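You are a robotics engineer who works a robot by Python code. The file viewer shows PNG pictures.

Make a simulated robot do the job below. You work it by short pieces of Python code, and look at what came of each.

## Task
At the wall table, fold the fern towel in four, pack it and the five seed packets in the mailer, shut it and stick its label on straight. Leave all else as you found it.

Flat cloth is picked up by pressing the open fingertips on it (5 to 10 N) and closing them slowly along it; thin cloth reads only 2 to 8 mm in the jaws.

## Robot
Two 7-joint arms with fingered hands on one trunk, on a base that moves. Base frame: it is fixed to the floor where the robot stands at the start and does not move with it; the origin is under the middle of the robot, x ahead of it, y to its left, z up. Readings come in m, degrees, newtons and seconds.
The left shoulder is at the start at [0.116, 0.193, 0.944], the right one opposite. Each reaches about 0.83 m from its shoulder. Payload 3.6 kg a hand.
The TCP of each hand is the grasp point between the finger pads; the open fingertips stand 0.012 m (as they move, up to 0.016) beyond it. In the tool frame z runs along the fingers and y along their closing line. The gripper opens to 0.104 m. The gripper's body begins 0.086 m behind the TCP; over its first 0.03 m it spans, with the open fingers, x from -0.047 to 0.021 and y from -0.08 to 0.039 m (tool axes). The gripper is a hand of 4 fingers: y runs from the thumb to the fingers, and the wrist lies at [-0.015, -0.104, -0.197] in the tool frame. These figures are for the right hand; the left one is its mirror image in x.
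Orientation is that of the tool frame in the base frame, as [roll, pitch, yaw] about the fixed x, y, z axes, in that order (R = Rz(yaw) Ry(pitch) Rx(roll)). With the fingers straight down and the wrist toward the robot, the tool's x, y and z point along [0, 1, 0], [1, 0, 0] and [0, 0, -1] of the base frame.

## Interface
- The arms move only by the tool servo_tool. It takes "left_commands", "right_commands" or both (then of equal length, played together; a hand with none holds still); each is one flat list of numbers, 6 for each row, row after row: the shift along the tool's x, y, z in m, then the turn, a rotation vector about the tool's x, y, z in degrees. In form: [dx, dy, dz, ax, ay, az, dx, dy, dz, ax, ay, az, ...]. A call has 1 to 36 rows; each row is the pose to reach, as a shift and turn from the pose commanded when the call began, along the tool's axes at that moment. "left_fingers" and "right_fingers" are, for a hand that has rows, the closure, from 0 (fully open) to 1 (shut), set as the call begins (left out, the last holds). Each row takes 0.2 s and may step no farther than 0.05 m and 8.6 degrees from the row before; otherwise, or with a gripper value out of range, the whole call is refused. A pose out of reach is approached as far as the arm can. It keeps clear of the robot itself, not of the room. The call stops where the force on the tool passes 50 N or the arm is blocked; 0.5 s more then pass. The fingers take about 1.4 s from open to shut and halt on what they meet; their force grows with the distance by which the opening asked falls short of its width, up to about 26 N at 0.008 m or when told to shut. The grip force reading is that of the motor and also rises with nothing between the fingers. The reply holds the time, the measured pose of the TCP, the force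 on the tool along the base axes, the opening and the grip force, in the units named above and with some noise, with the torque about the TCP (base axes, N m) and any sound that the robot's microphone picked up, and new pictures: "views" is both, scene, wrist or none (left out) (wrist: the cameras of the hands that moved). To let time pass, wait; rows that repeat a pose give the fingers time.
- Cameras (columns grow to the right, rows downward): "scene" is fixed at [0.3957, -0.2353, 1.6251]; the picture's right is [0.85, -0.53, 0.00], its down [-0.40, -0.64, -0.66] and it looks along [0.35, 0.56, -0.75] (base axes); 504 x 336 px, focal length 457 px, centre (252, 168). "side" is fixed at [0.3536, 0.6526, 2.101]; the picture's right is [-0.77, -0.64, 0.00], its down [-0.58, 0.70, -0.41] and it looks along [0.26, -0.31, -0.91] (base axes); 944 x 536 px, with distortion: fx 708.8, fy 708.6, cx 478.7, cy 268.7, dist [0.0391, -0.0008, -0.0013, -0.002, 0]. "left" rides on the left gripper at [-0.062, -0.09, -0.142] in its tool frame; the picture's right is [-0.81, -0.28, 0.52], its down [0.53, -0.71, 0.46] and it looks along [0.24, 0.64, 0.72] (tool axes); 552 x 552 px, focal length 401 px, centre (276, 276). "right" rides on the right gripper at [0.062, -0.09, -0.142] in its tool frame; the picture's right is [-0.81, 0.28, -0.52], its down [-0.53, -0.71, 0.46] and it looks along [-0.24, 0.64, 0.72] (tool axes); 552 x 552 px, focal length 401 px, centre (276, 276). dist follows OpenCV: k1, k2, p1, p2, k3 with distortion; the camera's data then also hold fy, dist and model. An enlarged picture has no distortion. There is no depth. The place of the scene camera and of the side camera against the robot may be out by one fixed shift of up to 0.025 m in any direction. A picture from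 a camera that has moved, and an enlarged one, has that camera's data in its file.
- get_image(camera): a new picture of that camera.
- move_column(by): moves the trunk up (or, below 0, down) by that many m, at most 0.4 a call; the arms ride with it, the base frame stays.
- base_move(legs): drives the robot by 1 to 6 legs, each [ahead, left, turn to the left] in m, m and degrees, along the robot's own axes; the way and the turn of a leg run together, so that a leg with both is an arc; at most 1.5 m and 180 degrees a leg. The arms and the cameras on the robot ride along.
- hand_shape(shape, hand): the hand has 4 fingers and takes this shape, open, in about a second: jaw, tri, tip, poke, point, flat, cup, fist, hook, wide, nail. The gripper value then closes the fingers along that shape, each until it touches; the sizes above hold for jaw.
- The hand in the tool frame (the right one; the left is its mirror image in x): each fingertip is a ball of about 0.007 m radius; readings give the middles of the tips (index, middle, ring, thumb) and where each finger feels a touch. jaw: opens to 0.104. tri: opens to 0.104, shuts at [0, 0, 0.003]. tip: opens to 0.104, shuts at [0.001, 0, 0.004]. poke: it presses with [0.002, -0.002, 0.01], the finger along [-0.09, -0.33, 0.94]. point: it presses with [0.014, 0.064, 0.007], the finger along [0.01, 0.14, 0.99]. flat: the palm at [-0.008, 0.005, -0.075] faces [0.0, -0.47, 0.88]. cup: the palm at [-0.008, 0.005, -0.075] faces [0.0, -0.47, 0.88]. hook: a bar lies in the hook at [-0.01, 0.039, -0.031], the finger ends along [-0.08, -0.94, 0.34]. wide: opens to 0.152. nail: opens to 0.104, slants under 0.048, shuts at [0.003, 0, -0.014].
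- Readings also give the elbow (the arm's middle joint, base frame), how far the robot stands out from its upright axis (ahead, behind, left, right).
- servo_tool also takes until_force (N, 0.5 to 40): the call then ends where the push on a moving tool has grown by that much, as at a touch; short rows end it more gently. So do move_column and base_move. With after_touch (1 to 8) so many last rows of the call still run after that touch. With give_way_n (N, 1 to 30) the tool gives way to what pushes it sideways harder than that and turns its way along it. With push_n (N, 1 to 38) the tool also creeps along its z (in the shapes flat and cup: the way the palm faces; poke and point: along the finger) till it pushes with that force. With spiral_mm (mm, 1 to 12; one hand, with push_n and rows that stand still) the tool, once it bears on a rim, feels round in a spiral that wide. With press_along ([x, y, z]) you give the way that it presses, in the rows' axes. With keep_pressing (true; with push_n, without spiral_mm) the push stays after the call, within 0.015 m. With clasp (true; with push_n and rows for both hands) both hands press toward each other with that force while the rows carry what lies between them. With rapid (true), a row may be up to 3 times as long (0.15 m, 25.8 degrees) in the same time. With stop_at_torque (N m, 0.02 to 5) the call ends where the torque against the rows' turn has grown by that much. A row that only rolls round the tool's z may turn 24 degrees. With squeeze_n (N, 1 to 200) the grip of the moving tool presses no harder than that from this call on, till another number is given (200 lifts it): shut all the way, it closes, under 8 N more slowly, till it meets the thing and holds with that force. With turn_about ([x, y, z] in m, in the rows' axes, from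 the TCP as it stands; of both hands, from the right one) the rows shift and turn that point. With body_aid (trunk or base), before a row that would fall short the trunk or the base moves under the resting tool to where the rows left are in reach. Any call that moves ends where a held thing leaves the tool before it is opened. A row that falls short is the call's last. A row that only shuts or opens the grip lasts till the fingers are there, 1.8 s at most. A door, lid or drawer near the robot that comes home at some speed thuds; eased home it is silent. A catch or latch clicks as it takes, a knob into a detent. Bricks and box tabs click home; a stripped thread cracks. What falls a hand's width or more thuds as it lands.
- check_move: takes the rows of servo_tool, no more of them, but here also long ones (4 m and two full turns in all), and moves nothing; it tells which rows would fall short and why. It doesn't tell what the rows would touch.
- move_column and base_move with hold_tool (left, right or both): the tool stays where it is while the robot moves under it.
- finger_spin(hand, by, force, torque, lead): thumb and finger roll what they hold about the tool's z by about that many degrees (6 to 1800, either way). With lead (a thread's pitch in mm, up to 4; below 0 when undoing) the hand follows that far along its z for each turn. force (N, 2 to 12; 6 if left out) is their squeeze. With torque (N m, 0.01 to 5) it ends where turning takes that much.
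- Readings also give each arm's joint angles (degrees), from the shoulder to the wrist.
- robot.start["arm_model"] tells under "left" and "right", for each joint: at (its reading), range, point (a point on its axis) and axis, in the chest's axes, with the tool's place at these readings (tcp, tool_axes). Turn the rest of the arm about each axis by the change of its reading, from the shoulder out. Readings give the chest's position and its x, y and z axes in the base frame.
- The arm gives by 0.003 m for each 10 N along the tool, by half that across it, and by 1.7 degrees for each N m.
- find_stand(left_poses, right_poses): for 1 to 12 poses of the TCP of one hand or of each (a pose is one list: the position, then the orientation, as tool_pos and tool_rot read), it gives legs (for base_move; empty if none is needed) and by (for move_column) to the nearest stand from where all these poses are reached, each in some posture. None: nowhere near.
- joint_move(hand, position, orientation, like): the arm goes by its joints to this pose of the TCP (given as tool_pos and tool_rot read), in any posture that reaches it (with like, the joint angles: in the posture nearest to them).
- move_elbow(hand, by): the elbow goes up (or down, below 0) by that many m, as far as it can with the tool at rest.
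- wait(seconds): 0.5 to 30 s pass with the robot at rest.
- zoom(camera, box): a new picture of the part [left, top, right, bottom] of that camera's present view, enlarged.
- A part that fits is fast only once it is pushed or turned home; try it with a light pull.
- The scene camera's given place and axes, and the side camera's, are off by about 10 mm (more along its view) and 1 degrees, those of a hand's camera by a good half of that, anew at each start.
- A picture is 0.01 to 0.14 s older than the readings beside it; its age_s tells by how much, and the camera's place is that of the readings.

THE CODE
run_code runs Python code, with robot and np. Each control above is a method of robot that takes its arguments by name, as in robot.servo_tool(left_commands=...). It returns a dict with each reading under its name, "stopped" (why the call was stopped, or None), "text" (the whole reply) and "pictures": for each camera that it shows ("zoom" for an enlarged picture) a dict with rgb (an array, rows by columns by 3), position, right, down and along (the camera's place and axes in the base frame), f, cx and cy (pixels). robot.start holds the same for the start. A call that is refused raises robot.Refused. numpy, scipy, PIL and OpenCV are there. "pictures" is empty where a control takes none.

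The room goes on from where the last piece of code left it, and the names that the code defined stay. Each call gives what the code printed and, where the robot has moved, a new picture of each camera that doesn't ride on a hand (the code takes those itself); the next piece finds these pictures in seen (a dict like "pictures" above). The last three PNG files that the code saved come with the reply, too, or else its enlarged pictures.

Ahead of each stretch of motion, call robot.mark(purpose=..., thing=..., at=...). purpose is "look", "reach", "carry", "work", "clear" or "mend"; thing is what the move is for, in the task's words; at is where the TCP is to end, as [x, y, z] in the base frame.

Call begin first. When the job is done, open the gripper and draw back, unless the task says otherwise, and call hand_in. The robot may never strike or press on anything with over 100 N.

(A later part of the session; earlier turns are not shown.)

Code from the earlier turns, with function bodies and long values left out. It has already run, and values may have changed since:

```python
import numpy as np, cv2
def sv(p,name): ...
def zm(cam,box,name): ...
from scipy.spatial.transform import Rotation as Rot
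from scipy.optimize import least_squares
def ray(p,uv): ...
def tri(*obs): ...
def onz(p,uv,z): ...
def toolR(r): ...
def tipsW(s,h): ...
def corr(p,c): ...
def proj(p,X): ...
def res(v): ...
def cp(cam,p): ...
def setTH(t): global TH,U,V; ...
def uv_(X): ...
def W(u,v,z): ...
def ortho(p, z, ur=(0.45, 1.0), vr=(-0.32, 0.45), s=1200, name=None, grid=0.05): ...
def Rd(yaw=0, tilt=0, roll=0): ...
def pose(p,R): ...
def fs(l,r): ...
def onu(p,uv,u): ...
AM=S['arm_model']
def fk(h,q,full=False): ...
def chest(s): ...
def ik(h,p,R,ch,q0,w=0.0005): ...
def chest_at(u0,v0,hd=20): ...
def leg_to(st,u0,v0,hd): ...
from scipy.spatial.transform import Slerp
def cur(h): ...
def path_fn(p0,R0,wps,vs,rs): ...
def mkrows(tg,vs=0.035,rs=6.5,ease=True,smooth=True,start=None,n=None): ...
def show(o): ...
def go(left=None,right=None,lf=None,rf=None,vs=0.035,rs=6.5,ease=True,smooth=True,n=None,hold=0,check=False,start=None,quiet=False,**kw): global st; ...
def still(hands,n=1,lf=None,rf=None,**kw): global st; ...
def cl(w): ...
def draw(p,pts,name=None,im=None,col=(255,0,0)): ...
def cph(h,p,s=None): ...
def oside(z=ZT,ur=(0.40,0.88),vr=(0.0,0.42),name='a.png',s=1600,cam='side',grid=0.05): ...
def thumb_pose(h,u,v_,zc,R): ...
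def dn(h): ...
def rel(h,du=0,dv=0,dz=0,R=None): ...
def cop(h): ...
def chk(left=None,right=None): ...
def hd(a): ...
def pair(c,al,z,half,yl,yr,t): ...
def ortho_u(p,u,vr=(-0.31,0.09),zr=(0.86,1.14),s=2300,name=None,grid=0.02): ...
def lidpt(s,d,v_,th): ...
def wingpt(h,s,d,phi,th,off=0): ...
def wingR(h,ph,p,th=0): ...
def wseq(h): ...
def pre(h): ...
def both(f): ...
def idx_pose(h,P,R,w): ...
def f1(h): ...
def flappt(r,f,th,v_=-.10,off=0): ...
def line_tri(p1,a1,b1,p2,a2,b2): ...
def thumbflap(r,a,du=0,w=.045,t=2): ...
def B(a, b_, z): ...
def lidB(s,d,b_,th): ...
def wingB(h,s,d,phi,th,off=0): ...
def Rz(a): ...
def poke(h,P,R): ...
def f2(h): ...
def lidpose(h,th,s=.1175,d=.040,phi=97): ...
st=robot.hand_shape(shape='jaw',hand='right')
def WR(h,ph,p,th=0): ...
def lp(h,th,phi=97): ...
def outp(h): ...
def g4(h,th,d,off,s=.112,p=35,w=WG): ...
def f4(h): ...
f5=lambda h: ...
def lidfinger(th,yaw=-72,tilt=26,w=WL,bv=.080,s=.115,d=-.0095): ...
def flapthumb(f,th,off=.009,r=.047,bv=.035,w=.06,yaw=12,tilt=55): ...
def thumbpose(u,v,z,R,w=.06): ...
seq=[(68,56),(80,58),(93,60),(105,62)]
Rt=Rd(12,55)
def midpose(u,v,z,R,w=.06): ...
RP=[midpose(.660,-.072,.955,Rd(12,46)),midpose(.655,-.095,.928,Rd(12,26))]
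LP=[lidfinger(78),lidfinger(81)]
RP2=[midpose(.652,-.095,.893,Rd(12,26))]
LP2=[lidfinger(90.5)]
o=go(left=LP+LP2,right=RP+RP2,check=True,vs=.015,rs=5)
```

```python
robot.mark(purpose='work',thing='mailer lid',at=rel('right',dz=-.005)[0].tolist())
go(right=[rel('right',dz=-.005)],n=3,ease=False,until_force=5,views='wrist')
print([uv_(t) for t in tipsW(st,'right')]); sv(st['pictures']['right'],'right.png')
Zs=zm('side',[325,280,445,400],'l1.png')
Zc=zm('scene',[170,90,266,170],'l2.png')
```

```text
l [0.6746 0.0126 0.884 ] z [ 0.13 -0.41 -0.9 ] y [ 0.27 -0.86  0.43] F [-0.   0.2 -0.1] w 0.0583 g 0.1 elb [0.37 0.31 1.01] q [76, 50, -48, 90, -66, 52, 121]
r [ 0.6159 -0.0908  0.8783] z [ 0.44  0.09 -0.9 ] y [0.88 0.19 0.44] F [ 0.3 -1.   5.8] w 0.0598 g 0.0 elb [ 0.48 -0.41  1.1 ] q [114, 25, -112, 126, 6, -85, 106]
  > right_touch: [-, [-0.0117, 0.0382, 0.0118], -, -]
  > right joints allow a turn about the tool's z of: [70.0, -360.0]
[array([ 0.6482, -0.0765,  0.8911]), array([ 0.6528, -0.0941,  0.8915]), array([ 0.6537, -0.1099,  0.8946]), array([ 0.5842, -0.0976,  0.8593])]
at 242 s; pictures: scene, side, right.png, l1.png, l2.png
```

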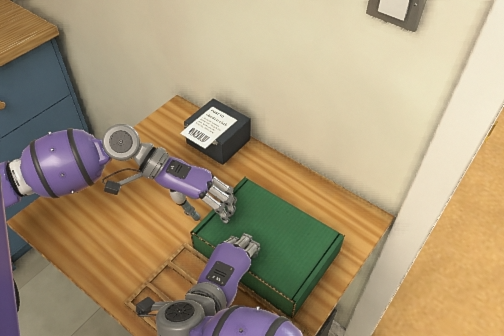

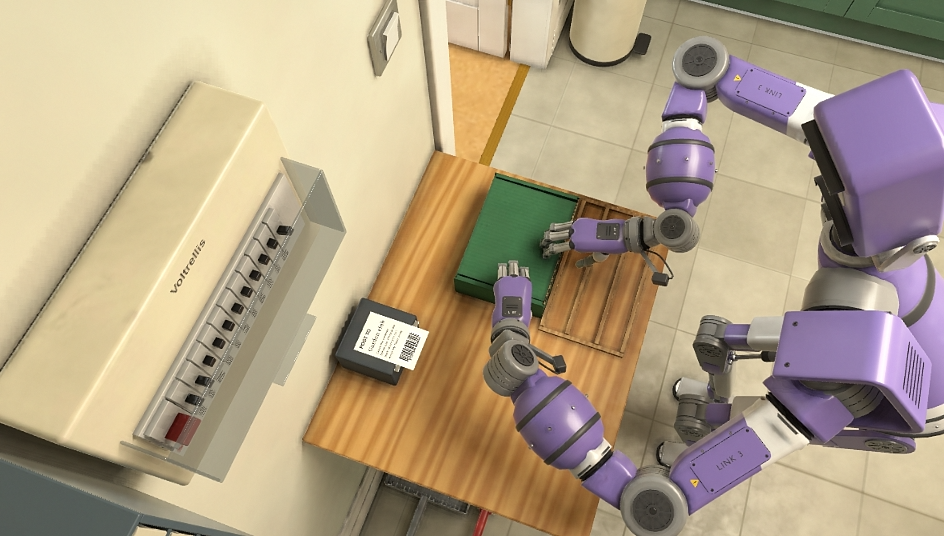

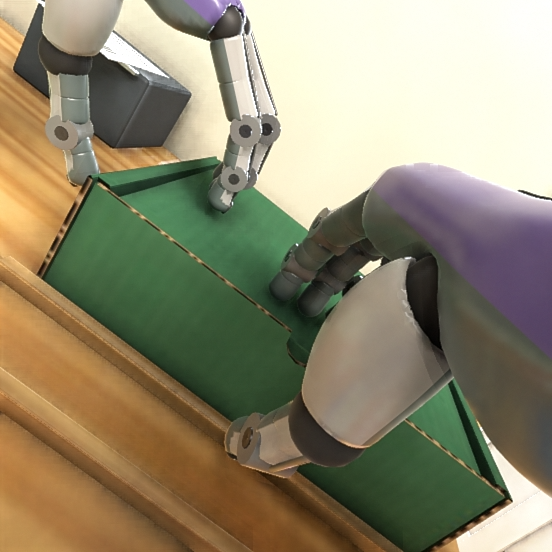

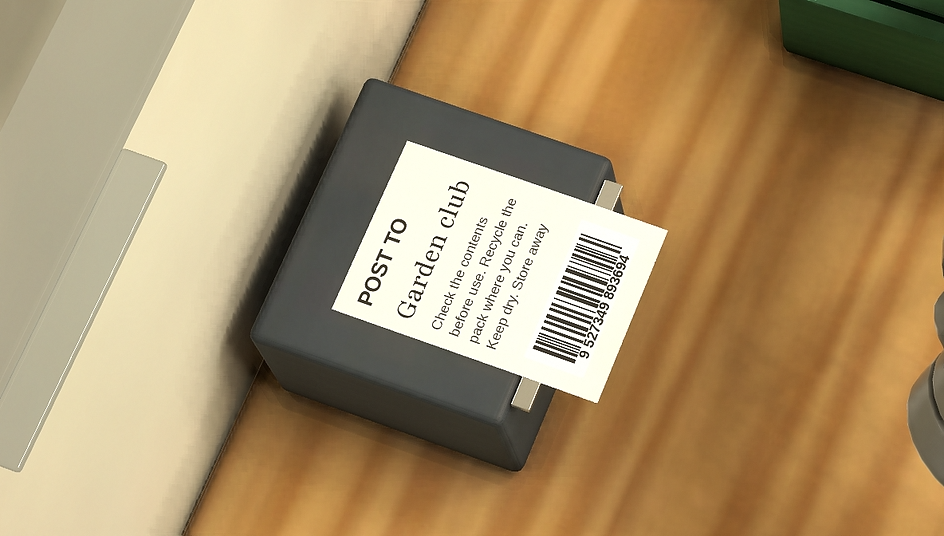

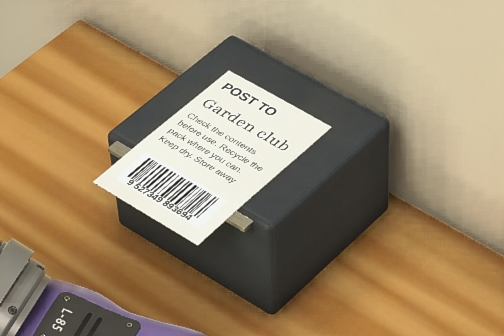

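```python
S=cp('side',Zs);C=cp('scene',Zc)
pairs={'farR':((407,141),(331,123)),'farL':((332,309),(224,71)),'nearR':((668,231),(195,246)),'nearL':((598,403),(93,181)),'barR front':((622,185),(246,226)),'barL front':((530,409),(109,151))}
for k,(a,b) in pairs.items():
    r=tri((S,a),(C,b)); print(k,r if not isinstance(r,np.ndarray) else uv_(r))
Zr=zm('right',[0,0,200,200],'r1.png')
for j in robot.start['arm_model']['left']['joints'] if 'joints' in robot.start['arm_model']['left'] else []: print(j['range'])
```

```text
farR (array([0.8111, 0.4425, 0.8984]), [0.0005, 0.0005])
farL (array([0.7839, 0.5132, 0.8974]), [0.0011, 0.0011])
nearR (array([0.7042, 0.4034, 0.8952]), [0.0006, 0.0006])
nearL (array([0.679 , 0.4741, 0.8964]), [0.0003, 0.0003])
barR front (array([0.7324, 0.4006, 0.8963]), [0.0007, 0.0007])
barL front (array([0.6982, 0.4926, 0.8941]), [0.0, 0.0])
at 242 s; pictures: r1.png
```

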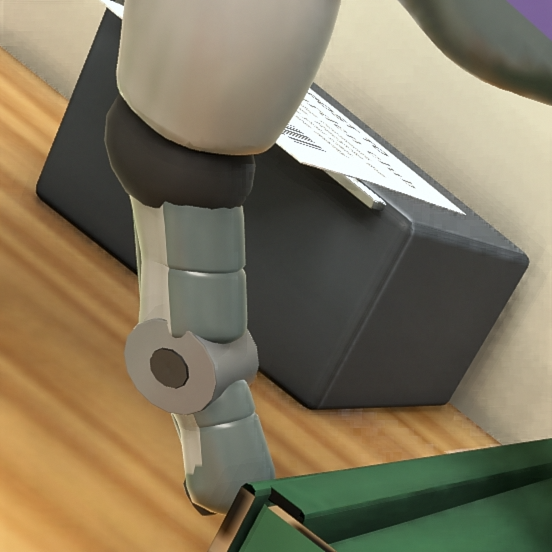

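```python
Sl=S; S=robot.start; print(S['pictures'].keys())
for k,(a,b) in pairs.items():
    r=tri((Sl,a),(C,b)); print(k,uv_(r[0]))
print(robot.start['arm_model']['left'])
```

```text
dict_keys(['scene', 'right', 'left', 'side'])
farR [0.9135 0.1384 0.8984]
farL [0.9121 0.2141 0.8974]
nearR [0.7997 0.1382 0.8952]
nearL [0.8002 0.2133 0.8964]
barR front [0.8252 0.1259 0.8963]
barL front [0.8246 0.2241 0.8941]
{'at': [138.15, 67.69, -38.83, 105.83, 85.29, -115.17, 32.13], 'range': [[-66.0, 170.0], [-23.0, 147.0], [-147.0, 147.0], [2.0, 144.0], [-164.0, 164.0], [-115.0, 115.0], [-172.0, 172.0]], 'point': [[0.02, 0.1246, 0.0], [0.02, 0.1926, 0.0], [0.0437, 0.2792, 0.0265], [0.0934, 0.4743, 0.116], [0.0754, 0.454, 0.2088], [0.0255, 0.3598, 0.373], [0.0793, 0.3597, 0.3614]], 'axis': [[0.0, -1.0, 0.0], [-0.7449, 0.0, 0.6672], [-0.2532, -0.9252, -0.2827], [0.9479, -0.2957, 0.1185], [0.255, 0.4813, -0.8386], [-0.1125, -0.8466, -0.5201], [-0.9776, 0.0007, 0.2102]], 'slides': [False, False, False, False, False, False, False], 'tcp': [0.2335, 0.3446, 0.2922], 'tool_axes': [[0.0008, 1.0, 0.0002], [0.7563, -0.0008, 0.6543], [0.6543, -0.0003, -0.7563]]}
at 242 s; pictures: none, as the robot has not moved
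```

```python
RL=Rd(0,60)
pl,Rl=cur('left'); sll=Slerp([0,1],Rot.from_matrix([Rl,RL]))
LP=[(W(.678,.022,.925),sll(.06).as_matrix()),(W(.705,.10,.945),sll(.5).as_matrix()),(W(.745,.168,.91),sll(.92).as_matrix()),(W(.770,.176,.898),RL)]
pr,Rr=cur('right'); RW=Rd(60,12); slr=Slerp([0,1],Rot.from_matrix([Rr,RW]))
RP=[(W(.618,-.094,.925),slr(.05).as_matrix()),(W(.67,-.14,.965),slr(.5).as_matrix()),(W(.725,-.178,.965),slr(.92).as_matrix()),(W(.735,-.185,.96),RW)]
o=go(left=LP,right=RP,check=True)
ch=chest(st)
for h,PP in(('left',LP+[(W(.812,.176,.9),RL),(W(.83,.176,.97),Rd(0,50)),(W(.72,.05,1.0),Rd(0,50)),(W(.67,-.1,.97),Rd(0,50)),(W(.665,-.1,.91),Rd(0,52))]),('right',RP+[(W(.755,-.1,.9),RW),(W(.66,-.1,.9),RW)])):
    q=np.array(st[h+'_joint angles'],float)
    for p,R in PP:
        q,e,a=ik(h,p,R,ch,q); print(h,uv_(p),q.round(),round(e,4),round(a,1))
```

```text
14 rows: every row is in reach
left fingertips at the last pose, as now bent (base frame): [[0.685, 0.432, 0.926], [0.679, 0.448, 0.926], [0.671, 0.463, 0.929], [0.648, 0.424, 0.864]]
right fingertips at the last pose, as now bent (base frame): [[0.754, 0.115, 0.959], [0.771, 0.112, 0.96], [0.787, 0.108, 0.963], [0.747, 0.041, 0.945]]
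left [0.678 0.022 0.925] [ 78.  54. -46.  96. -68.  49. 128.] 0.0 0.0
left [0.705 0.1   0.945] [ 60.  69. -41. 110. -98.   8. 162.] 0.0 0.0
left [0.745 0.168 0.91 ] [  34.   16.   10.  106. -132.   21.  148.] 0.0 0.0
left [0.77  0.176 0.898] [  38.    9.   12.   99. -131.   15.  141.] 0.0 0.0
left [0.812 0.176 0.9  ] [  46.   11.    8.   90. -130.   12.  141.] 0.0 0.0
left [0.83  0.176 0.97 ] [  57.    7.   13.   96. -156.   40.  161.] 0.0 0.0
left [0.72 0.05 1.  ] [  44.  -23.   16.  127. -164.   53.  144.] 0.0064 4.7
left [ 0.67 -0.1   0.97] [  23.  -23.   -8.  125. -164.   28.  143.] 0.0212 15.0
left [ 0.665 -0.1    0.91 ] [  17.  -23.  -10.  118. -164.   15.  141.] 0.0137 10.0
right [ 0.618 -0.094  0.925] [ 115.   30. -103.  130.   13.  -84.   96.] 0.0 0.0
right [ 0.67  -0.14   0.965] [120.  46. -95. 119.  43. -46.  56.] 0.0 0.0
right [ 0.725 -0.178  0.965] [110.  43. -77.  92.  92. -47. -12.] 0.0 0.0
right [ 0.735 -0.185  0.96 ] [110.  41. -77.  85. 100. -50. -23.] 0.0 0.0
right [ 0.755 -0.1    0.9  ] [109.  27. -85.  75.  95. -40. -20.] 0.0 0.0
right [ 0.66 -0.1   0.9 ] [109.  39. -88. 103.  75. -38.   7.] 0.0 0.0
at 242 s; pictures: scene, side
```

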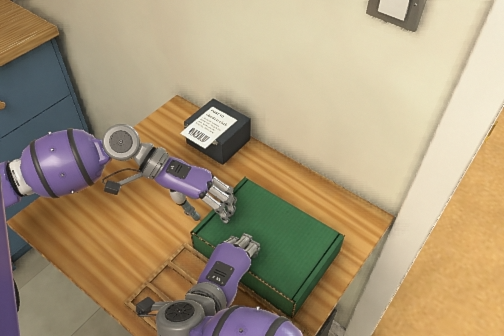

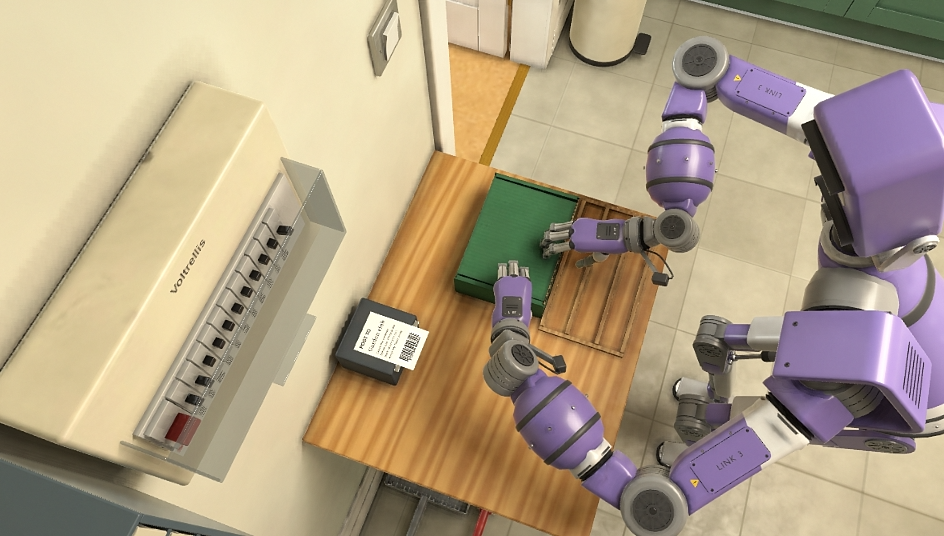

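```python
seqL=LP+[(W(.812,.176,.9),RL),(W(.825,.176,.97),Rd(0,50)),(W(.75,.06,1.0),Rd(0,50)),(W(.67,-.1,.97),Rd(0,50)),(W(.665,-.1,.91),Rd(0,52)),(W(.62,-.1,.915),Rd(0,52)),(W(.62,.05,.99),Rd(-20,40))]
o=chk(left=seqL)
seqL2=LP+[(W(.812,.176,.9),RL),(W(.825,.176,.97),Rd(0,50)),(W(.77,.06,1.0),Rd(-45,50)),(W(.711,-.05,.97),Rd(-90,50)),(W(.711,-.058,.91),Rd(-90,52))]
o=chk(left=seqL2)
# IK solutions at the laying pose
rng=np.random.default_rng(0)
lo,hi=np.array(AM['left']['range']).T
for p,R in[(W(.812,.176,.9),RL),(W(.665,-.1,.91),Rd(0,52))]:
    print(uv_(p))
    for k in range(14):
        q,e,a=ik('left',p,R,ch,lo+(hi-lo)*rng.random(7))
        if e<.001 and a<.5: print('  ',q.round())
```

```text
left hand would fall short: row 8, 9, 10, 11 (row 8: the arm would meet the other arm; short by 0.066 m and 0.0 degrees; another posture of the arm reaches the last pose; with body_aid the robot looks for a place from which the rows are in reach)
every row is in reach
[0.812 0.176 0.9  ]
   [ 120.  -16.  137.   90.   17.  -84. -139.]
   [-59. 133.  41.  90. -42. -66. 151.]
   [ 46.  27.  -9.  90. -38.  -9.  66.]
   [  45.   25.   -6.   90.  157.    8. -132.]
   [ 58.  48. -43.  90. -61. -30. 115.]
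   [ 82.  56. -80.  90. -56. -45. 130.]
   [  45.   12.    8.   90. -131.   12.  142.]
[ 0.665 -0.1    0.91 ]
   [ 20. -23. -19. 119. -39. -25.  10.]
   [  93.   28. -102.  119.  -31.  -97.   98.]
   [  33.    2.  -36.  119.  127.   48. -134.]
   [  36.    7.  -40.  119.  127.   53. -129.]
   [ 59.  24. -64. 119. -47. -75.  72.]
   [ 22. -17. -22. 119. -45. -29.  21.]
at 242 s; pictures: scene, side
```

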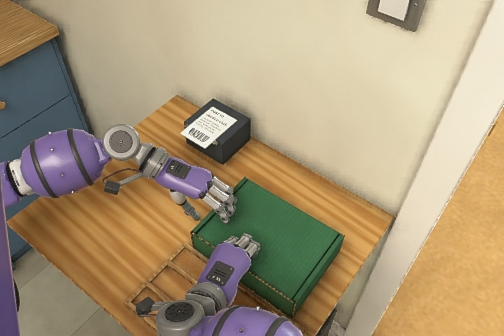

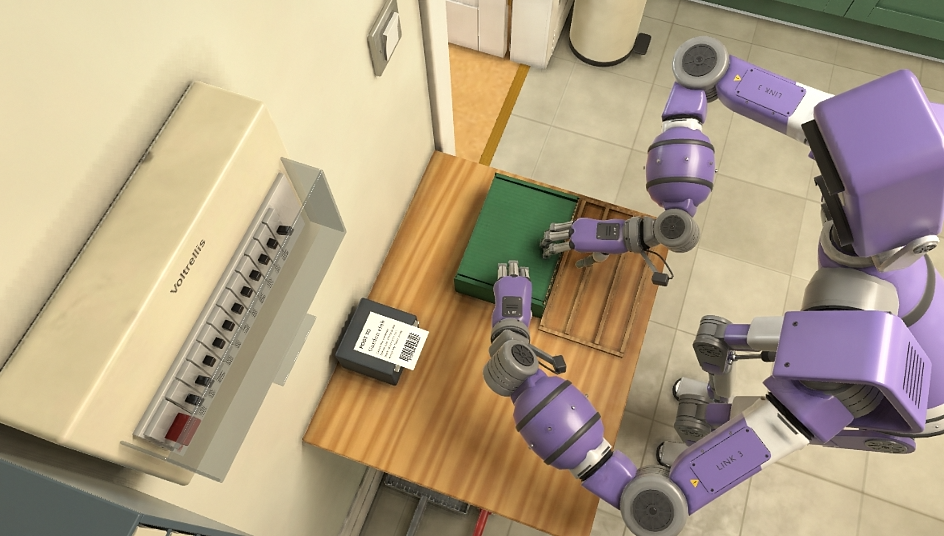

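```python
seqR=RP+[RP[-1]]*4+[(W(.755,-.1,.9),RW)]*3
o=chk(left=seqL,right=seqR)
print(st['text'])
```

```text
every row is in reach
t: 242.4
left_tool_pos: [0.6296, 0.2426, 0.884]
left_tool_rot: [154.5, 0.0, 37.7]
left_contact_force: [-0.1, 0.2, -0.1]
left_torque: [0.01, 0.01, -0.01]
left_grip_width: 0.0583
left_grasp_force: 0.1
left_shape: jaw
left_fingertips: [[-0.0055, 0.0362, 0.004], [0.0113, 0.0356, 0.004], [0.028, 0.0368, -0.0007], [-0.0002, -0.0374, 0.0029]]
left_joint angles: [76.3, 50.4, -48.5, 90.2, -66.5, 52.5, 121.0]
left_elbow: [0.2397, 0.4147, 1.0063]
right_tool_pos: [0.6098, 0.1253, 0.8783]
right_tool_rot: [153.6, 0.1, 122.0]
right_contact_force: [0.6, -0.8, 5.8]
right_torque: [0.07, -0.21, -0.05]
right_grip_width: 0.0598
right_grasp_force: 0.0
right_shape: jaw
right_fingertips: [[0.0073, 0.0367, 0.0039], [-0.0109, 0.0376, 0.0039], [-0.0266, 0.0368, 0.0001], [0.0, -0.0374, 0.0026]]
right_touch: [-, [-0.0117, 0.0382, 0.0118], -, -]
right_joint angles: [113.6, 25.1, -112.4, 126.5, 6.1, -85.4, 105.7]
right_elbow: [0.5961, -0.2223, 1.099]
right joints allow a turn about the tool's z of: [70.0, -360.0]
trunk travel left (down, up): [-0.375, 0.161]
robot x, y, heading: [0.1516, -0.0648, 19.3]
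stands out: [0.6, 0.266, 0.496, 0.368]
chest position: [0.2065, -0.0427, 1.1505]
chest axes: [[0.816, 0.2889, -0.5006], [-0.3337, 0.9427, 0.0], [0.4719, 0.167, 0.8657]]
at 242 s; pictures: scene, side
```

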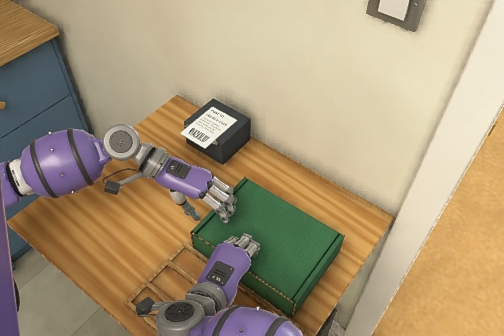

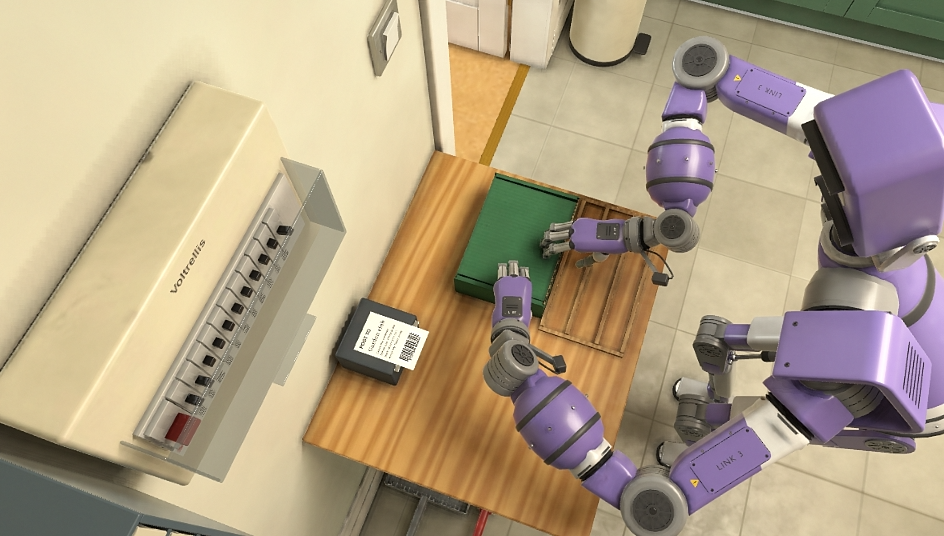

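```python
LP=[(W(.678,.022,.925),sll(.06).as_matrix()),(W(.705,.10,.95),sll(.5).as_matrix()),(W(.742,.168,.93),sll(.92).as_matrix()),(W(.757,.176,.92),RL)]
robot.mark(purpose='reach',thing='label',at=LP[-1][0].tolist())
go(left=LP,right=RP,lf=cl(.034),views='wrist')
for h in('left','right'): sv(st['pictures'][h],h+'.png')
zm('side',[420,120,620,340],'b.png')
```

```text
l [0.7578 0.176  0.9204] z [ 0.87 -0.   -0.5 ] y [0.5  0.   0.87] F [-0.2 -0.  -0.7] w 0.0354 g 0.1 elb [0.26 0.15 0.84] q [36, 12, 11, 105, -144, 17, 157]
r [ 0.7355 -0.1855  0.9564] z [ 0.1   0.18 -0.98] y [0.49 0.85 0.2 ] F [ 0.1 -0.4  1.2] w 0.059 g 0.1 elb [ 0.45 -0.49  1.18] q [130, 40, -108, 85, 123, -34, -32]
  > left joints allow a turn about the tool's z of: [60.0, -30.0]
  > right joints allow a turn about the tool's z of: [10.0, -70.0]
at 246 s; pictures: scene, side, left.png, right.png, b.png
```

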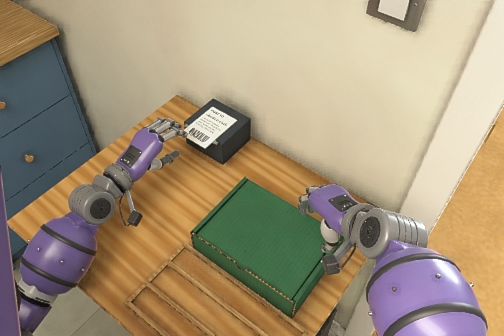

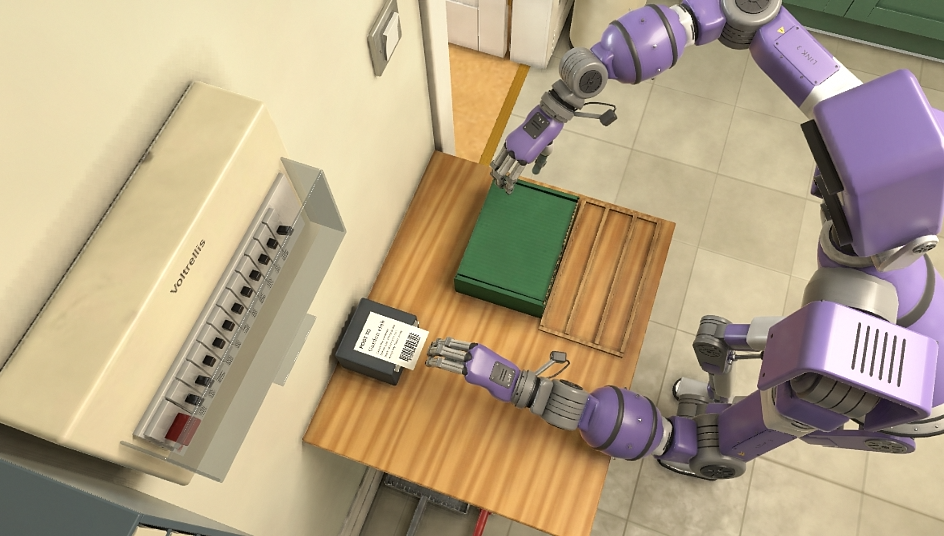

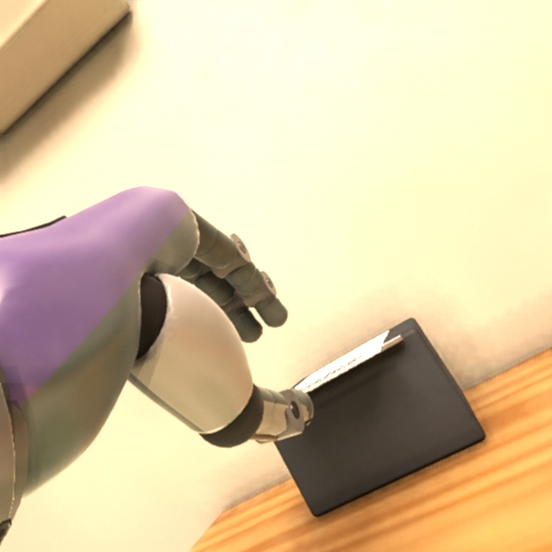

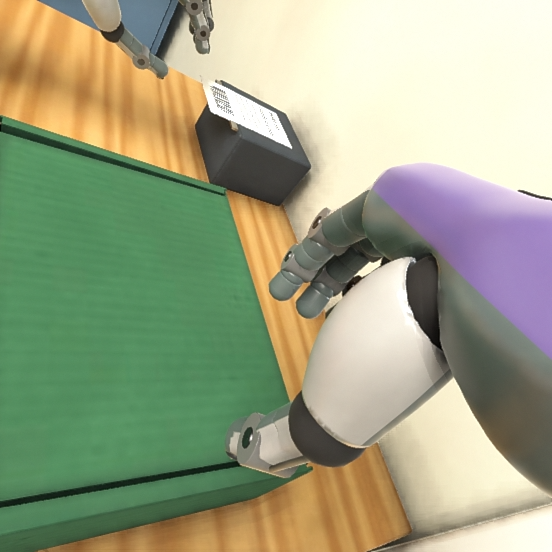

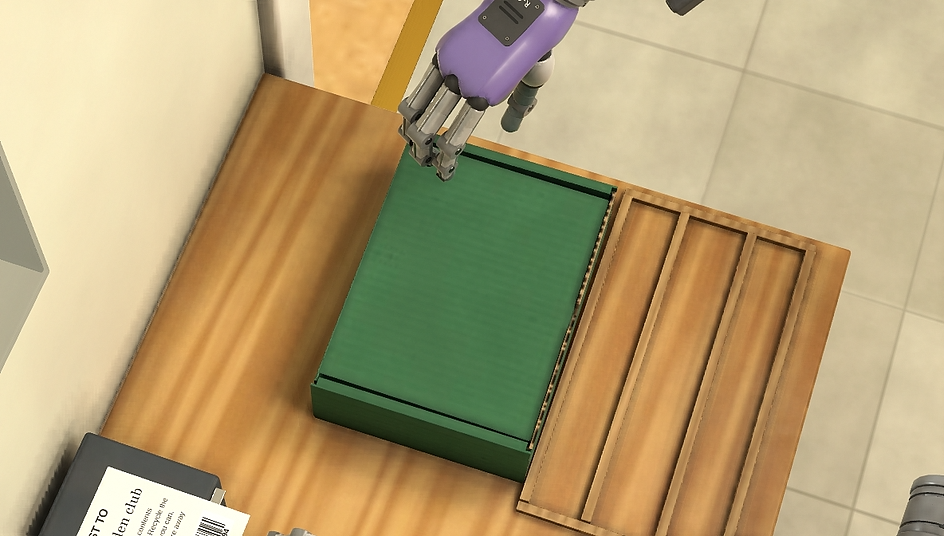

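```python
ch=chest(st); q0=np.array(st['left_joint angles'],float)
def armpts(h,q):
    p,R,pts=fk(h,q,True);c,Cc=ch
    return uv_(c+Cc@p),Cc@R,[uv_(c+Cc@x) for x in pts]
p,R,pts=armpts('left',q0); print(p,*pts,sep='\n')
def ik_elb(h,p,R,q3,qi):
    c,Cc=ch;pl=Cc.T@(p-c);Rl=Cc.T@R;lo,hi=np.array(AM[h]['range']).T
    def f(q):
        a,Bm=fk(h,q);return np.r_[(a-pl)*100,cv2.Rodrigues(Bm@Rl.T)[0].ravel()*20,(q[2]-q3)*.1]
    s=least_squares(f,np.clip(qi,lo+.5,hi-.5),bounds=(lo,hi));return s.x,np.abs(f(s.x)).max()
for tgt in [W(.757,.176,.92),W(.775,.176,.90),W(.812,.176,.90)]:
  print(uv_(tgt))
  for q3 in(-20,-35,-50,-65,-80):
    q,e=ik_elb('left',tgt,RL,q3,np.array([58,48,-43,90,-61,-30,115.])); print('  ',q.round(),round(e,3),'elbow',armpts('left',q)[2][3].round(2))
zm('side',[480,330,760,500],'b.png')
```

```text
[0.7581 0.1773 0.9184]
[0.1983 0.0137 1.1404]
[0.1989 0.0818 1.1404]
[0.2092 0.1011 1.0494]
[0.2616 0.1514 0.8414]
[0.3561 0.1694 0.8508]
[0.5351 0.1922 0.9266]
[0.5898 0.1923 0.9333]
[0.757 0.176 0.92 ]
   [ 39.  45. -20. 105. -49. -25.  92.] 0.0 elbow [0.26 0.3  0.92]
   [ 47.  55. -35. 105. -54. -34. 106.] 0.0 elbow [0.28 0.33 0.96]
   [ 57.  61. -50. 105. -54. -41. 115.] 0.0 elbow [0.3  0.34 0.99]
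   [ 68.  64. -65. 105. -54. -46. 120.] 0.0 elbow [0.31 0.35 1.02]
   [ 80.  65. -80. 105. -53. -51. 125.] 0.0 elbow [0.32 0.35 1.04]
[0.775 0.176 0.9  ]
   [ 41.  41. -20.  98. -56. -21.  96.] 0.0 elbow [0.28 0.28 0.91]
   [ 48.  50. -35.  98. -59. -31. 110.] 0.0 elbow [0.29 0.31 0.95]
   [ 58.  56. -50.  98. -59. -38. 118.] 0.0 elbow [0.31 0.33 0.98]
   [ 68.  60. -65.  98. -58. -44. 123.] 0.0 elbow [0.32 0.34 1.01]
   [ 79.  61. -80.  98. -56. -50. 128.] 0.0 elbow [0.34 0.34 1.03]
[0.812 0.176 0.9  ]
   [ 48.  36. -20.  90. -57. -16.  94.] 0.0 elbow [0.31 0.26 0.9 ]
   [ 54.  45. -35.  90. -61. -26. 110.] 0.0 elbow [0.32 0.29 0.94]
   [ 63.  51. -50.  90. -60. -34. 118.] 0.0 elbow [0.33 0.31 0.97]
   [ 72.  55. -65.  90. -59. -40. 125.] 0.0 elbow [0.35 0.32 1.  ]
   [ 82.  56. -80.  90. -56. -45. 130.] 0.0 elbow [0.36 0.32 1.02]
at 246 s; pictures: b.png
```

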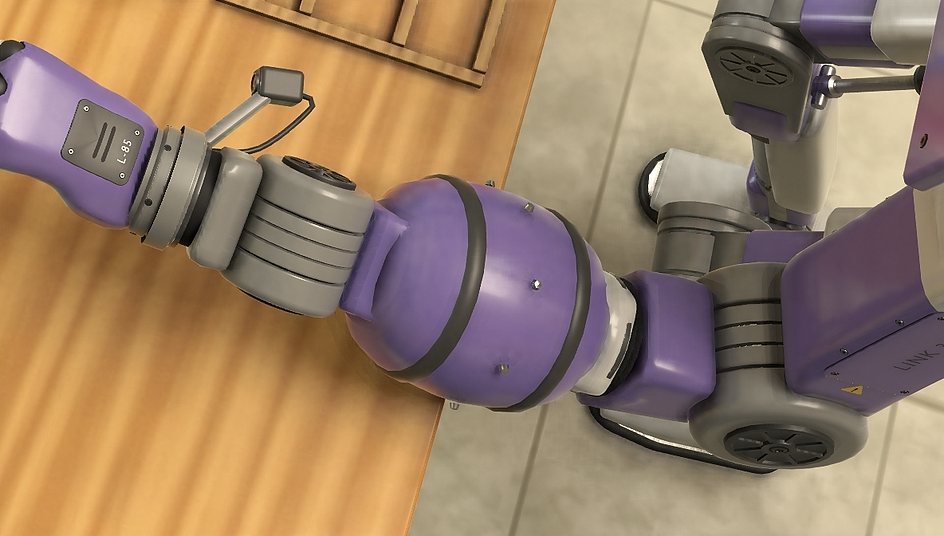

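```python
for tgt,q3 in[(W(.757,.176,.92),-65),(W(.765,.176,.915),-80)]:
    q1,e=ik_elb('left',tgt,RL,q3,np.array([58,48,-43,90,-61,-30,115.]));print(q1.round())
    for a in np.linspace(0,1,9):
        p,R,pts=armpts('left',q0+(q1-q0)*a);print('  ',p,uv_(R[:,2]).round(2),'fore',pts[4].round(3),'wr',pts[5].round(3))
# swivel family on the present branch
q=q0.copy()
for q3 in range(11,-60,-4):
    q,e=ik_elb('left',cur('left')[0],RL,q3,q);print(q.round(),round(e,2),armpts('left',q)[2][3].round(2))
```

```text
[ 68.  64. -65. 105. -54. -46. 120.]
   [0.7581 0.1773 0.9184] [ 0.87 -0.   -0.5 ] fore [0.356 0.169 0.851] wr [0.535 0.192 0.927]
   [0.7713 0.1226 0.9771] [ 0.93 -0.13 -0.35] fore [0.377 0.183 0.868] wr [0.554 0.17  0.95 ]
   [0.7712 0.0782 1.0158] [ 0.94 -0.24 -0.25] fore [0.393 0.198 0.885] wr [0.566 0.151 0.964]
   [0.7665 0.0482 1.035 ] [ 0.93 -0.32 -0.19] fore [0.404 0.213 0.902] wr [0.571 0.136 0.971]
   [0.763  0.0348 1.0366] [ 0.91 -0.36 -0.18] fore [0.411 0.229 0.919] wr [0.571 0.129 0.97 ]
   [0.7632 0.0396 1.0229] [ 0.91 -0.35 -0.21] fore [0.414 0.248 0.935] wr [0.568 0.131 0.963]
   [0.7657 0.0641 0.9965] [ 0.91 -0.29 -0.29] fore [0.411 0.268 0.951] wr [0.561 0.142 0.952]
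   [0.766  0.1096 0.9607] [ 0.91 -0.17 -0.39] fore [0.404 0.29  0.966] wr [0.55  0.162 0.94 ]
   [0.757 0.176 0.92 ] [ 0.87  0.   -0.5 ] fore [0.391 0.314 0.982] wr [0.534 0.191 0.928]
[ 80.  64. -80. 103. -53. -50. 126.]
   [0.7581 0.1773 0.9184] [ 0.87 -0.   -0.5 ] fore [0.356 0.169 0.851] wr [0.535 0.192 0.927]
   [0.7754 0.1073 0.9856] [ 0.93 -0.16 -0.34] fore [0.384 0.18  0.871] wr [0.56  0.161 0.954]
   [0.7746 0.0507 1.0284] [ 0.93 -0.3  -0.23] fore [0.406 0.191 0.891] wr [0.575 0.134 0.972]
   [0.7681 0.0126 1.0473] [ 0.9  -0.39 -0.17] fore [0.421 0.204 0.91 ] wr [0.581 0.114 0.979]
   [ 0.7641 -0.0041  1.0455] [ 0.88 -0.44 -0.17] fore [0.43  0.22  0.929] wr [0.581 0.105 0.976]
   [0.7655 0.0025 1.0268] [ 0.88 -0.42 -0.21] fore [0.434 0.239 0.946] wr [0.578 0.108 0.966]
   [0.7708 0.0344 0.9955] [ 0.89 -0.35 -0.29] fore [0.431 0.261 0.963] wr [0.571 0.124 0.952]
   [0.7738 0.0926 0.9565] [ 0.9  -0.21 -0.39] fore [0.422 0.287 0.979] wr [0.559 0.153 0.937]
   [0.765 0.176 0.915] [ 0.87  0.   -0.5 ] fore [0.407 0.313 0.995] wr [0.542 0.191 0.923]
[  37.   12.   11.  105. -144.   18.  157.] 0.0 [0.26 0.15 0.84]
[  36.   16.    7.  105. -155.   15.  172.] 0.02 [0.26 0.17 0.85]
[  36.   17.    7.  105. -155.   15.  172.] 0.4 [0.26 0.17 0.85]
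[  36.   17.    7.  105. -154.   14.  172.] 0.77 [0.26 0.18 0.85]
[  36.   17.    6.  104. -154.   14.  172.] 1.14 [0.26 0.18 0.85]
[  36.   18.    6.  104. -153.   14.  172.] 1.52 [0.26 0.18 0.85]
[  36.   18.    6.  104. -153.   13.  172.] 1.88 [0.26 0.18 0.85]
[  36.   19.    6.  104. -153.   13.  172.] 2.25 [0.26 0.19 0.85]
[  36.   20.    5.  103. -152.   12.  172.] 2.62 [0.26 0.19 0.85]
[  36.   20.    5.  103. -152.   12.  172.] 2.98 [0.26 0.19 0.85]
[  36.   21.    4.  103. -151.   11.  172.] 3.34 [0.26 0.19 0.85]
[  36.   21.    4.  102. -150.   10.  172.] 3.7 [0.26 0.2  0.86]
[  36.   22.    3.  102. -150.   10.  172.] 4.05 [0.26 0.2  0.86]
[  36.   23.    3.  101. -149.    9.  172.] 4.39 [0.26 0.2  0.86]
[  36.   24.    2.  101. -148.    8.  172.] 4.73 [0.26 0.21 0.86]
[  36.   25.    2.  100. -147.    7.  172.] 5.05 [0.26 0.21 0.86]
[  36.   26.    1.  100. -146.    6.  172.] 5.36 [0.26 0.22 0.87]
[  36.   28.   -1.   99. -144.    4.  172.] 5.64 [0.26 0.23 0.87]
at 246 s; pictures: none, as the robot has not moved
```

```python
tgt=W(.768,.176,.905)
q1,e=ik_elb('left',tgt,RL,-65,np.array([58,48,-43,90,-61,-30,115.]));print(q1.round(),e)
rpy=Rot.from_matrix(RL).as_euler('xyz',degrees=True); print(rpy, np.abs(toolR(rpy)-RL).max())
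robot.mark(purpose='reach',thing='label',at=tgt.tolist())
st=robot.joint_move(hand='left',position=tgt.tolist(),orientation=rpy.tolist(),like=q1.tolist()); show(st)
Zl=zm('left',[220,240,440,460],'left.png')
Zr=zm('right',[120,0,320,200],'right.png')
```

```text
[ 68.  61. -65. 101. -57. -45. 122.] 0.0004298738879356279
[120.   0. 110.] 2.7755575615628914e-16
l [0.7676 0.176  0.9049] z [ 0.87 -0.   -0.5 ] y [ 0.5  -0.    0.87] F [-0.4 -0.8  0.1] w 0.0353 g 0.2 elb [0.31 0.34 1.  ] q [64, 60, -60, 100, -58, -43, 122]
r [ 0.7355 -0.1853  0.9562] z [ 0.1   0.18 -0.98] y [0.49 0.85 0.2 ] F [-0.5  0.1 -0.1] w 0.059 g 0.0 elb [ 0.45 -0.49  1.18] q [130, 40, -108, 85, 123, -34, -32]
at 248 s; pictures: scene, side, left.png, right.png
```

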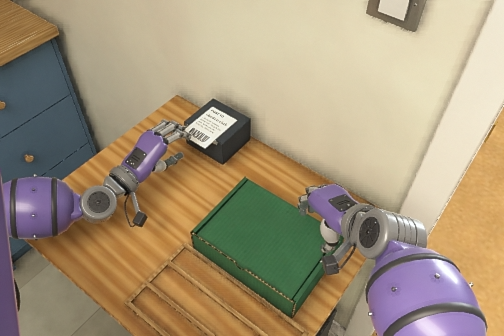

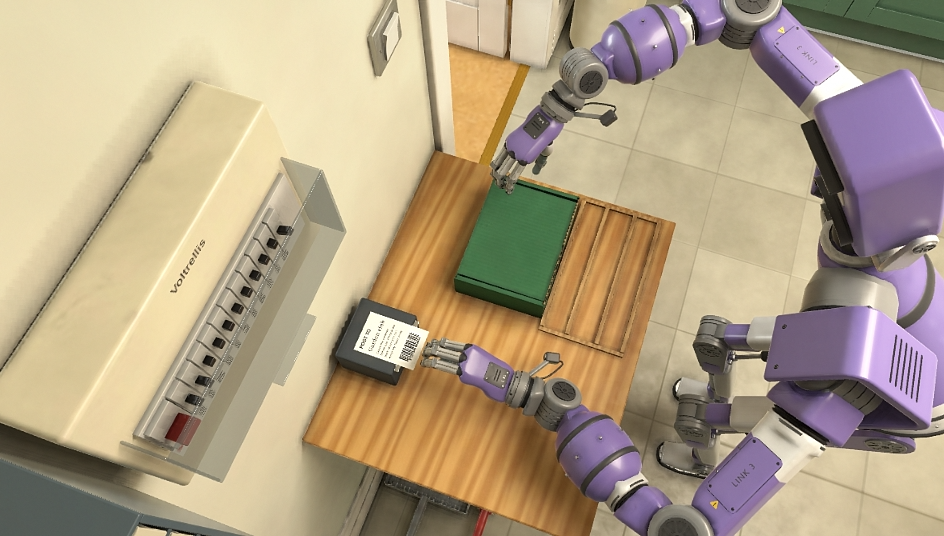

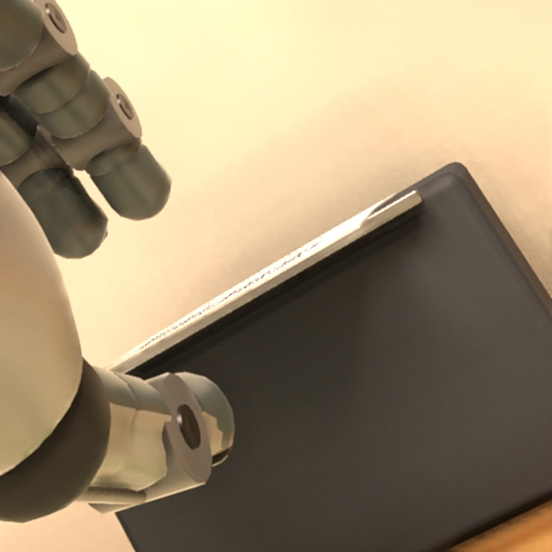

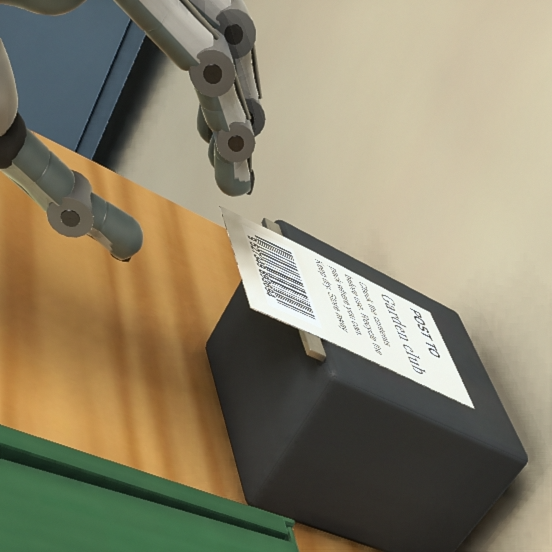

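```python
A=cph('left',Zl);Bp=cph('right',Zr)
for k,(u,v_) in dict(nearR=(.7997,.138),nearL=(.800,.2135),farR=(.913,.138),farL=(.913,.2135)).items():
    print(k,np.round(proj(A,W(u,v_,.896))),np.round(proj(Bp,W(u,v_,.896))))
print(uv_(A['position']))
for k,px,pr in[('nearR',(358,228),(251,307)),('farR',(397,192),(474,408))]:
    r=tri((A,px),(Bp,pr),(Sl,pairs[k][0]));print(k,uv_(r[0]),r[1])
r=tri((Bp,(221,207)),(Sl,pairs['nearL'][0]));print(uv_(r[0]),r[1])
print([uv_(t) for t in tipsW(st,'left')])
```

```text
nearR [363. 232.] [254. 311.]
nearL [ 72. 401.] [223. 210.]
farR [399. 200.] [477. 411.]
farL [200. 317.] [432. 315.]
[0.5882 0.1104 0.9011]
nearR [0.7991 0.1386 0.897 ] [0.0002, 0.0009, 0.0008]
farR [0.9121 0.1381 0.8976] [0.0012, 0.0017, 0.0013]
[0.7993 0.2137 0.897 ] [0.0005, 0.0005]
[array([0.7824, 0.1702, 0.9241]), array([0.7829, 0.1873, 0.9244]), array([0.7796, 0.2038, 0.9258]), array([0.7577, 0.1764, 0.8815])]
at 248 s; pictures: none, as the robot has not moved
```

```python
g=W(.812,.176,.9025)
robot.mark(purpose='reach',thing='label',at=g.tolist())
go(left=[(W(.785,.176,.9025),RL),(g,RL)],vs=.014)
still(['left'],1,lf=1.0,squeeze_n=12)
print([uv_(t) for t in tipsW(st,'left')])
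Zl=zm('left',[200,240,420,460],'left.png')
Zr=zm('right',[120,0,320,200],'right.png')
Zs=zm('side',[325,280,485,400],'l1.png')
```

```text
l [0.8133 0.1758 0.9021] z [ 0.87  0.   -0.5 ] y [0.5  0.   0.87] F [ 0.4 -0.1  0.7] w 0.0353 g 0.1 elb [0.34 0.32 0.99] q [68, 53, -58, 90, -59, -38, 122]
r [ 0.7356 -0.1853  0.9562] z [ 0.1   0.18 -0.98] y [0.49 0.85 0.2 ] F [ 0.6 -0.1  0.3] w 0.059 g 0.0 elb [ 0.45 -0.49  1.18] q [130, 40, -108, 85, 123, -34, -32]
  > left joints allow a turn about the tool's z of: [100.0, -300.0]
l [0.8117 0.1768 0.9028] z [ 0.87  0.   -0.5 ] y [0.5  0.   0.87] F [0.8 1.2 2.4] w 0.0 g 12.0 elb [0.34 0.31 0.99] q [68, 53, -58, 90, -59, -38, 122]
r [ 0.7355 -0.1853  0.9562] z [ 0.1   0.18 -0.98] y [0.49 0.85 0.2 ] F [-0.4  0.5  0.1] w 0.059 g 0.1 elb [ 0.45 -0.49  1.18] q [130, 40, -108, 85, 123, -34, -32]
  > left_touch: [[-0.0079, -0.0009, 0.0064], [0.0113, -0.0018, 0.0044], [0.0278, -0.0022, 0.0028], [0.0002, -0.003, 0.0003]]
  > left joints allow a turn about the tool's z of: [100.0, -300.0]
[array([0.817 , 0.1698, 0.9041]), array([0.8166, 0.1884, 0.9052]), array([0.8139, 0.2043, 0.904 ]), array([0.8095, 0.1763, 0.895 ])]
at 252 s; pictures: scene, side, left.png, right.png, l1.png
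```

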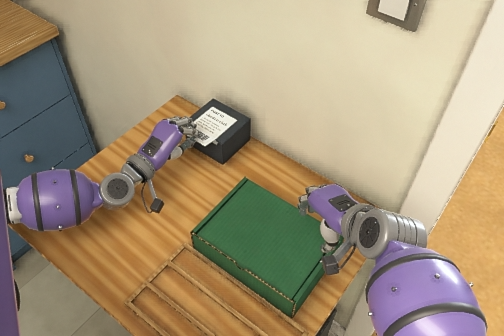

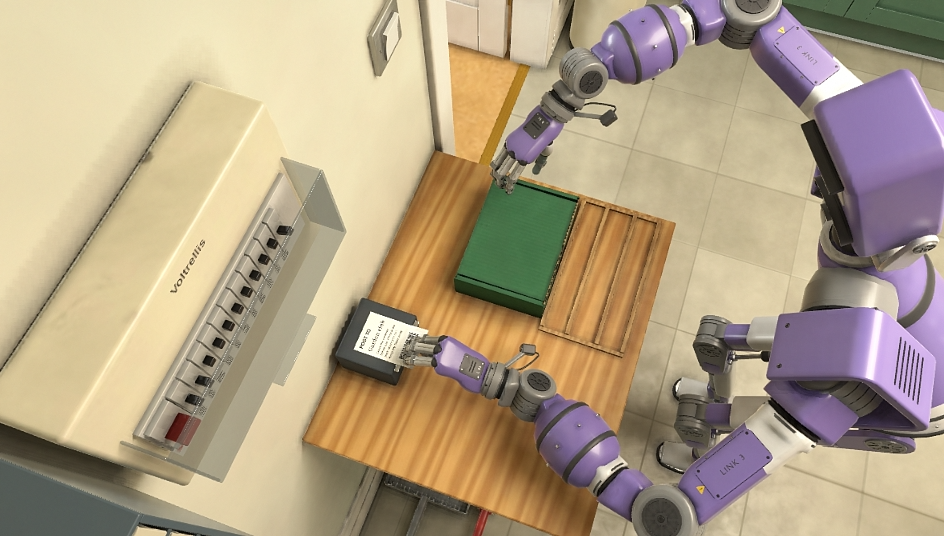

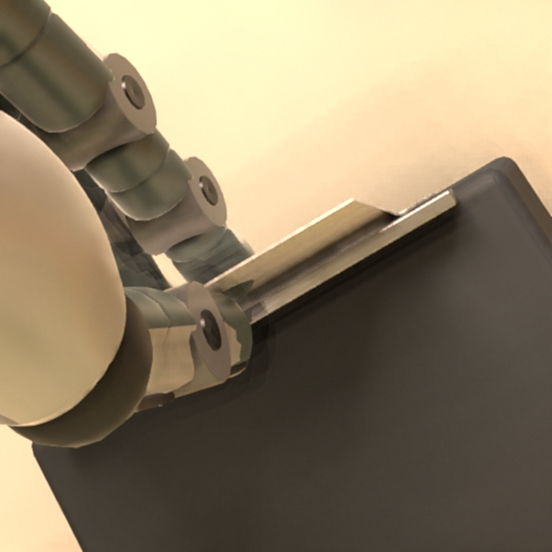

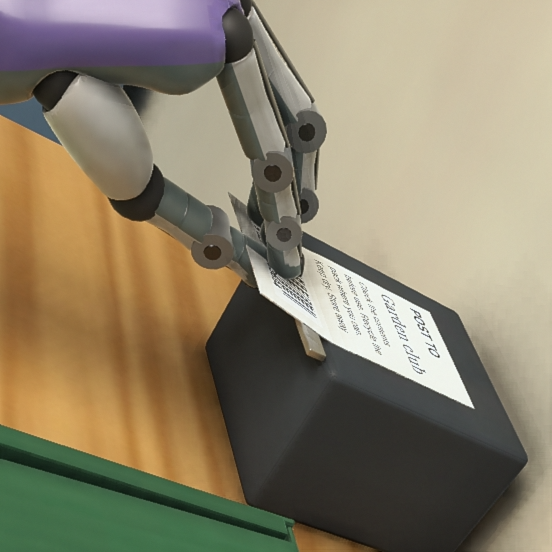

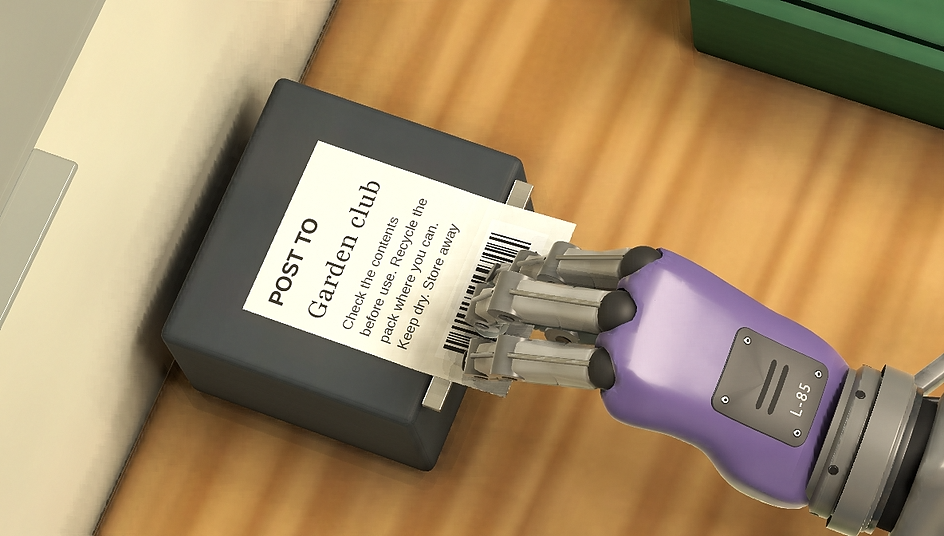

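```python
g=W(.824,.176,.935)
robot.mark(purpose='work',thing='label',at=g.tolist())
go(left=[(g,Rd(0,57))],vs=.007,ease=False,until_force=7)
print([uv_(t) for t in tipsW(st,'left')])
Zl=zm('left',[200,240,460,500],'left.png')
Zr=zm('right',[120,0,320,200],'right.png')
Zs=zm('side',[325,280,485,400],'l1.png')
```

```text
l [0.8276 0.1749 0.9338] z [ 0.84  0.   -0.55] y [ 0.55 -0.01  0.84] F [ 0.6  0.2 -0.7] w 0.0001 g 12.3 elb [0.35 0.32 1.01] q [74, 55, -59, 92, -44, -34, 110]
r [ 0.7355 -0.1853  0.9562] z [ 0.1   0.18 -0.98] y [0.49 0.85 0.2 ] F [-0.1  0.6  0.3] w 0.059 g 0.1 elb [ 0.45 -0.49  1.18] q [130, 40, -108, 85, 123, -34, -32]
  > left_touch: [[-0.0068, -0.0006, 0.003], [0.0122, 0.0005, 0.0015], -, [-0.0008, -0.0011, 0.0025]]
  > left joints allow a turn about the tool's z of: [30.0, -290.0]
[array([0.8323, 0.169 , 0.9339]), array([0.8327, 0.1859, 0.9363]), array([0.826 , 0.2026, 0.9329]), array([0.8265, 0.175 , 0.9281])]
at 254 s; pictures: scene, side, left.png, right.png, l1.png
```

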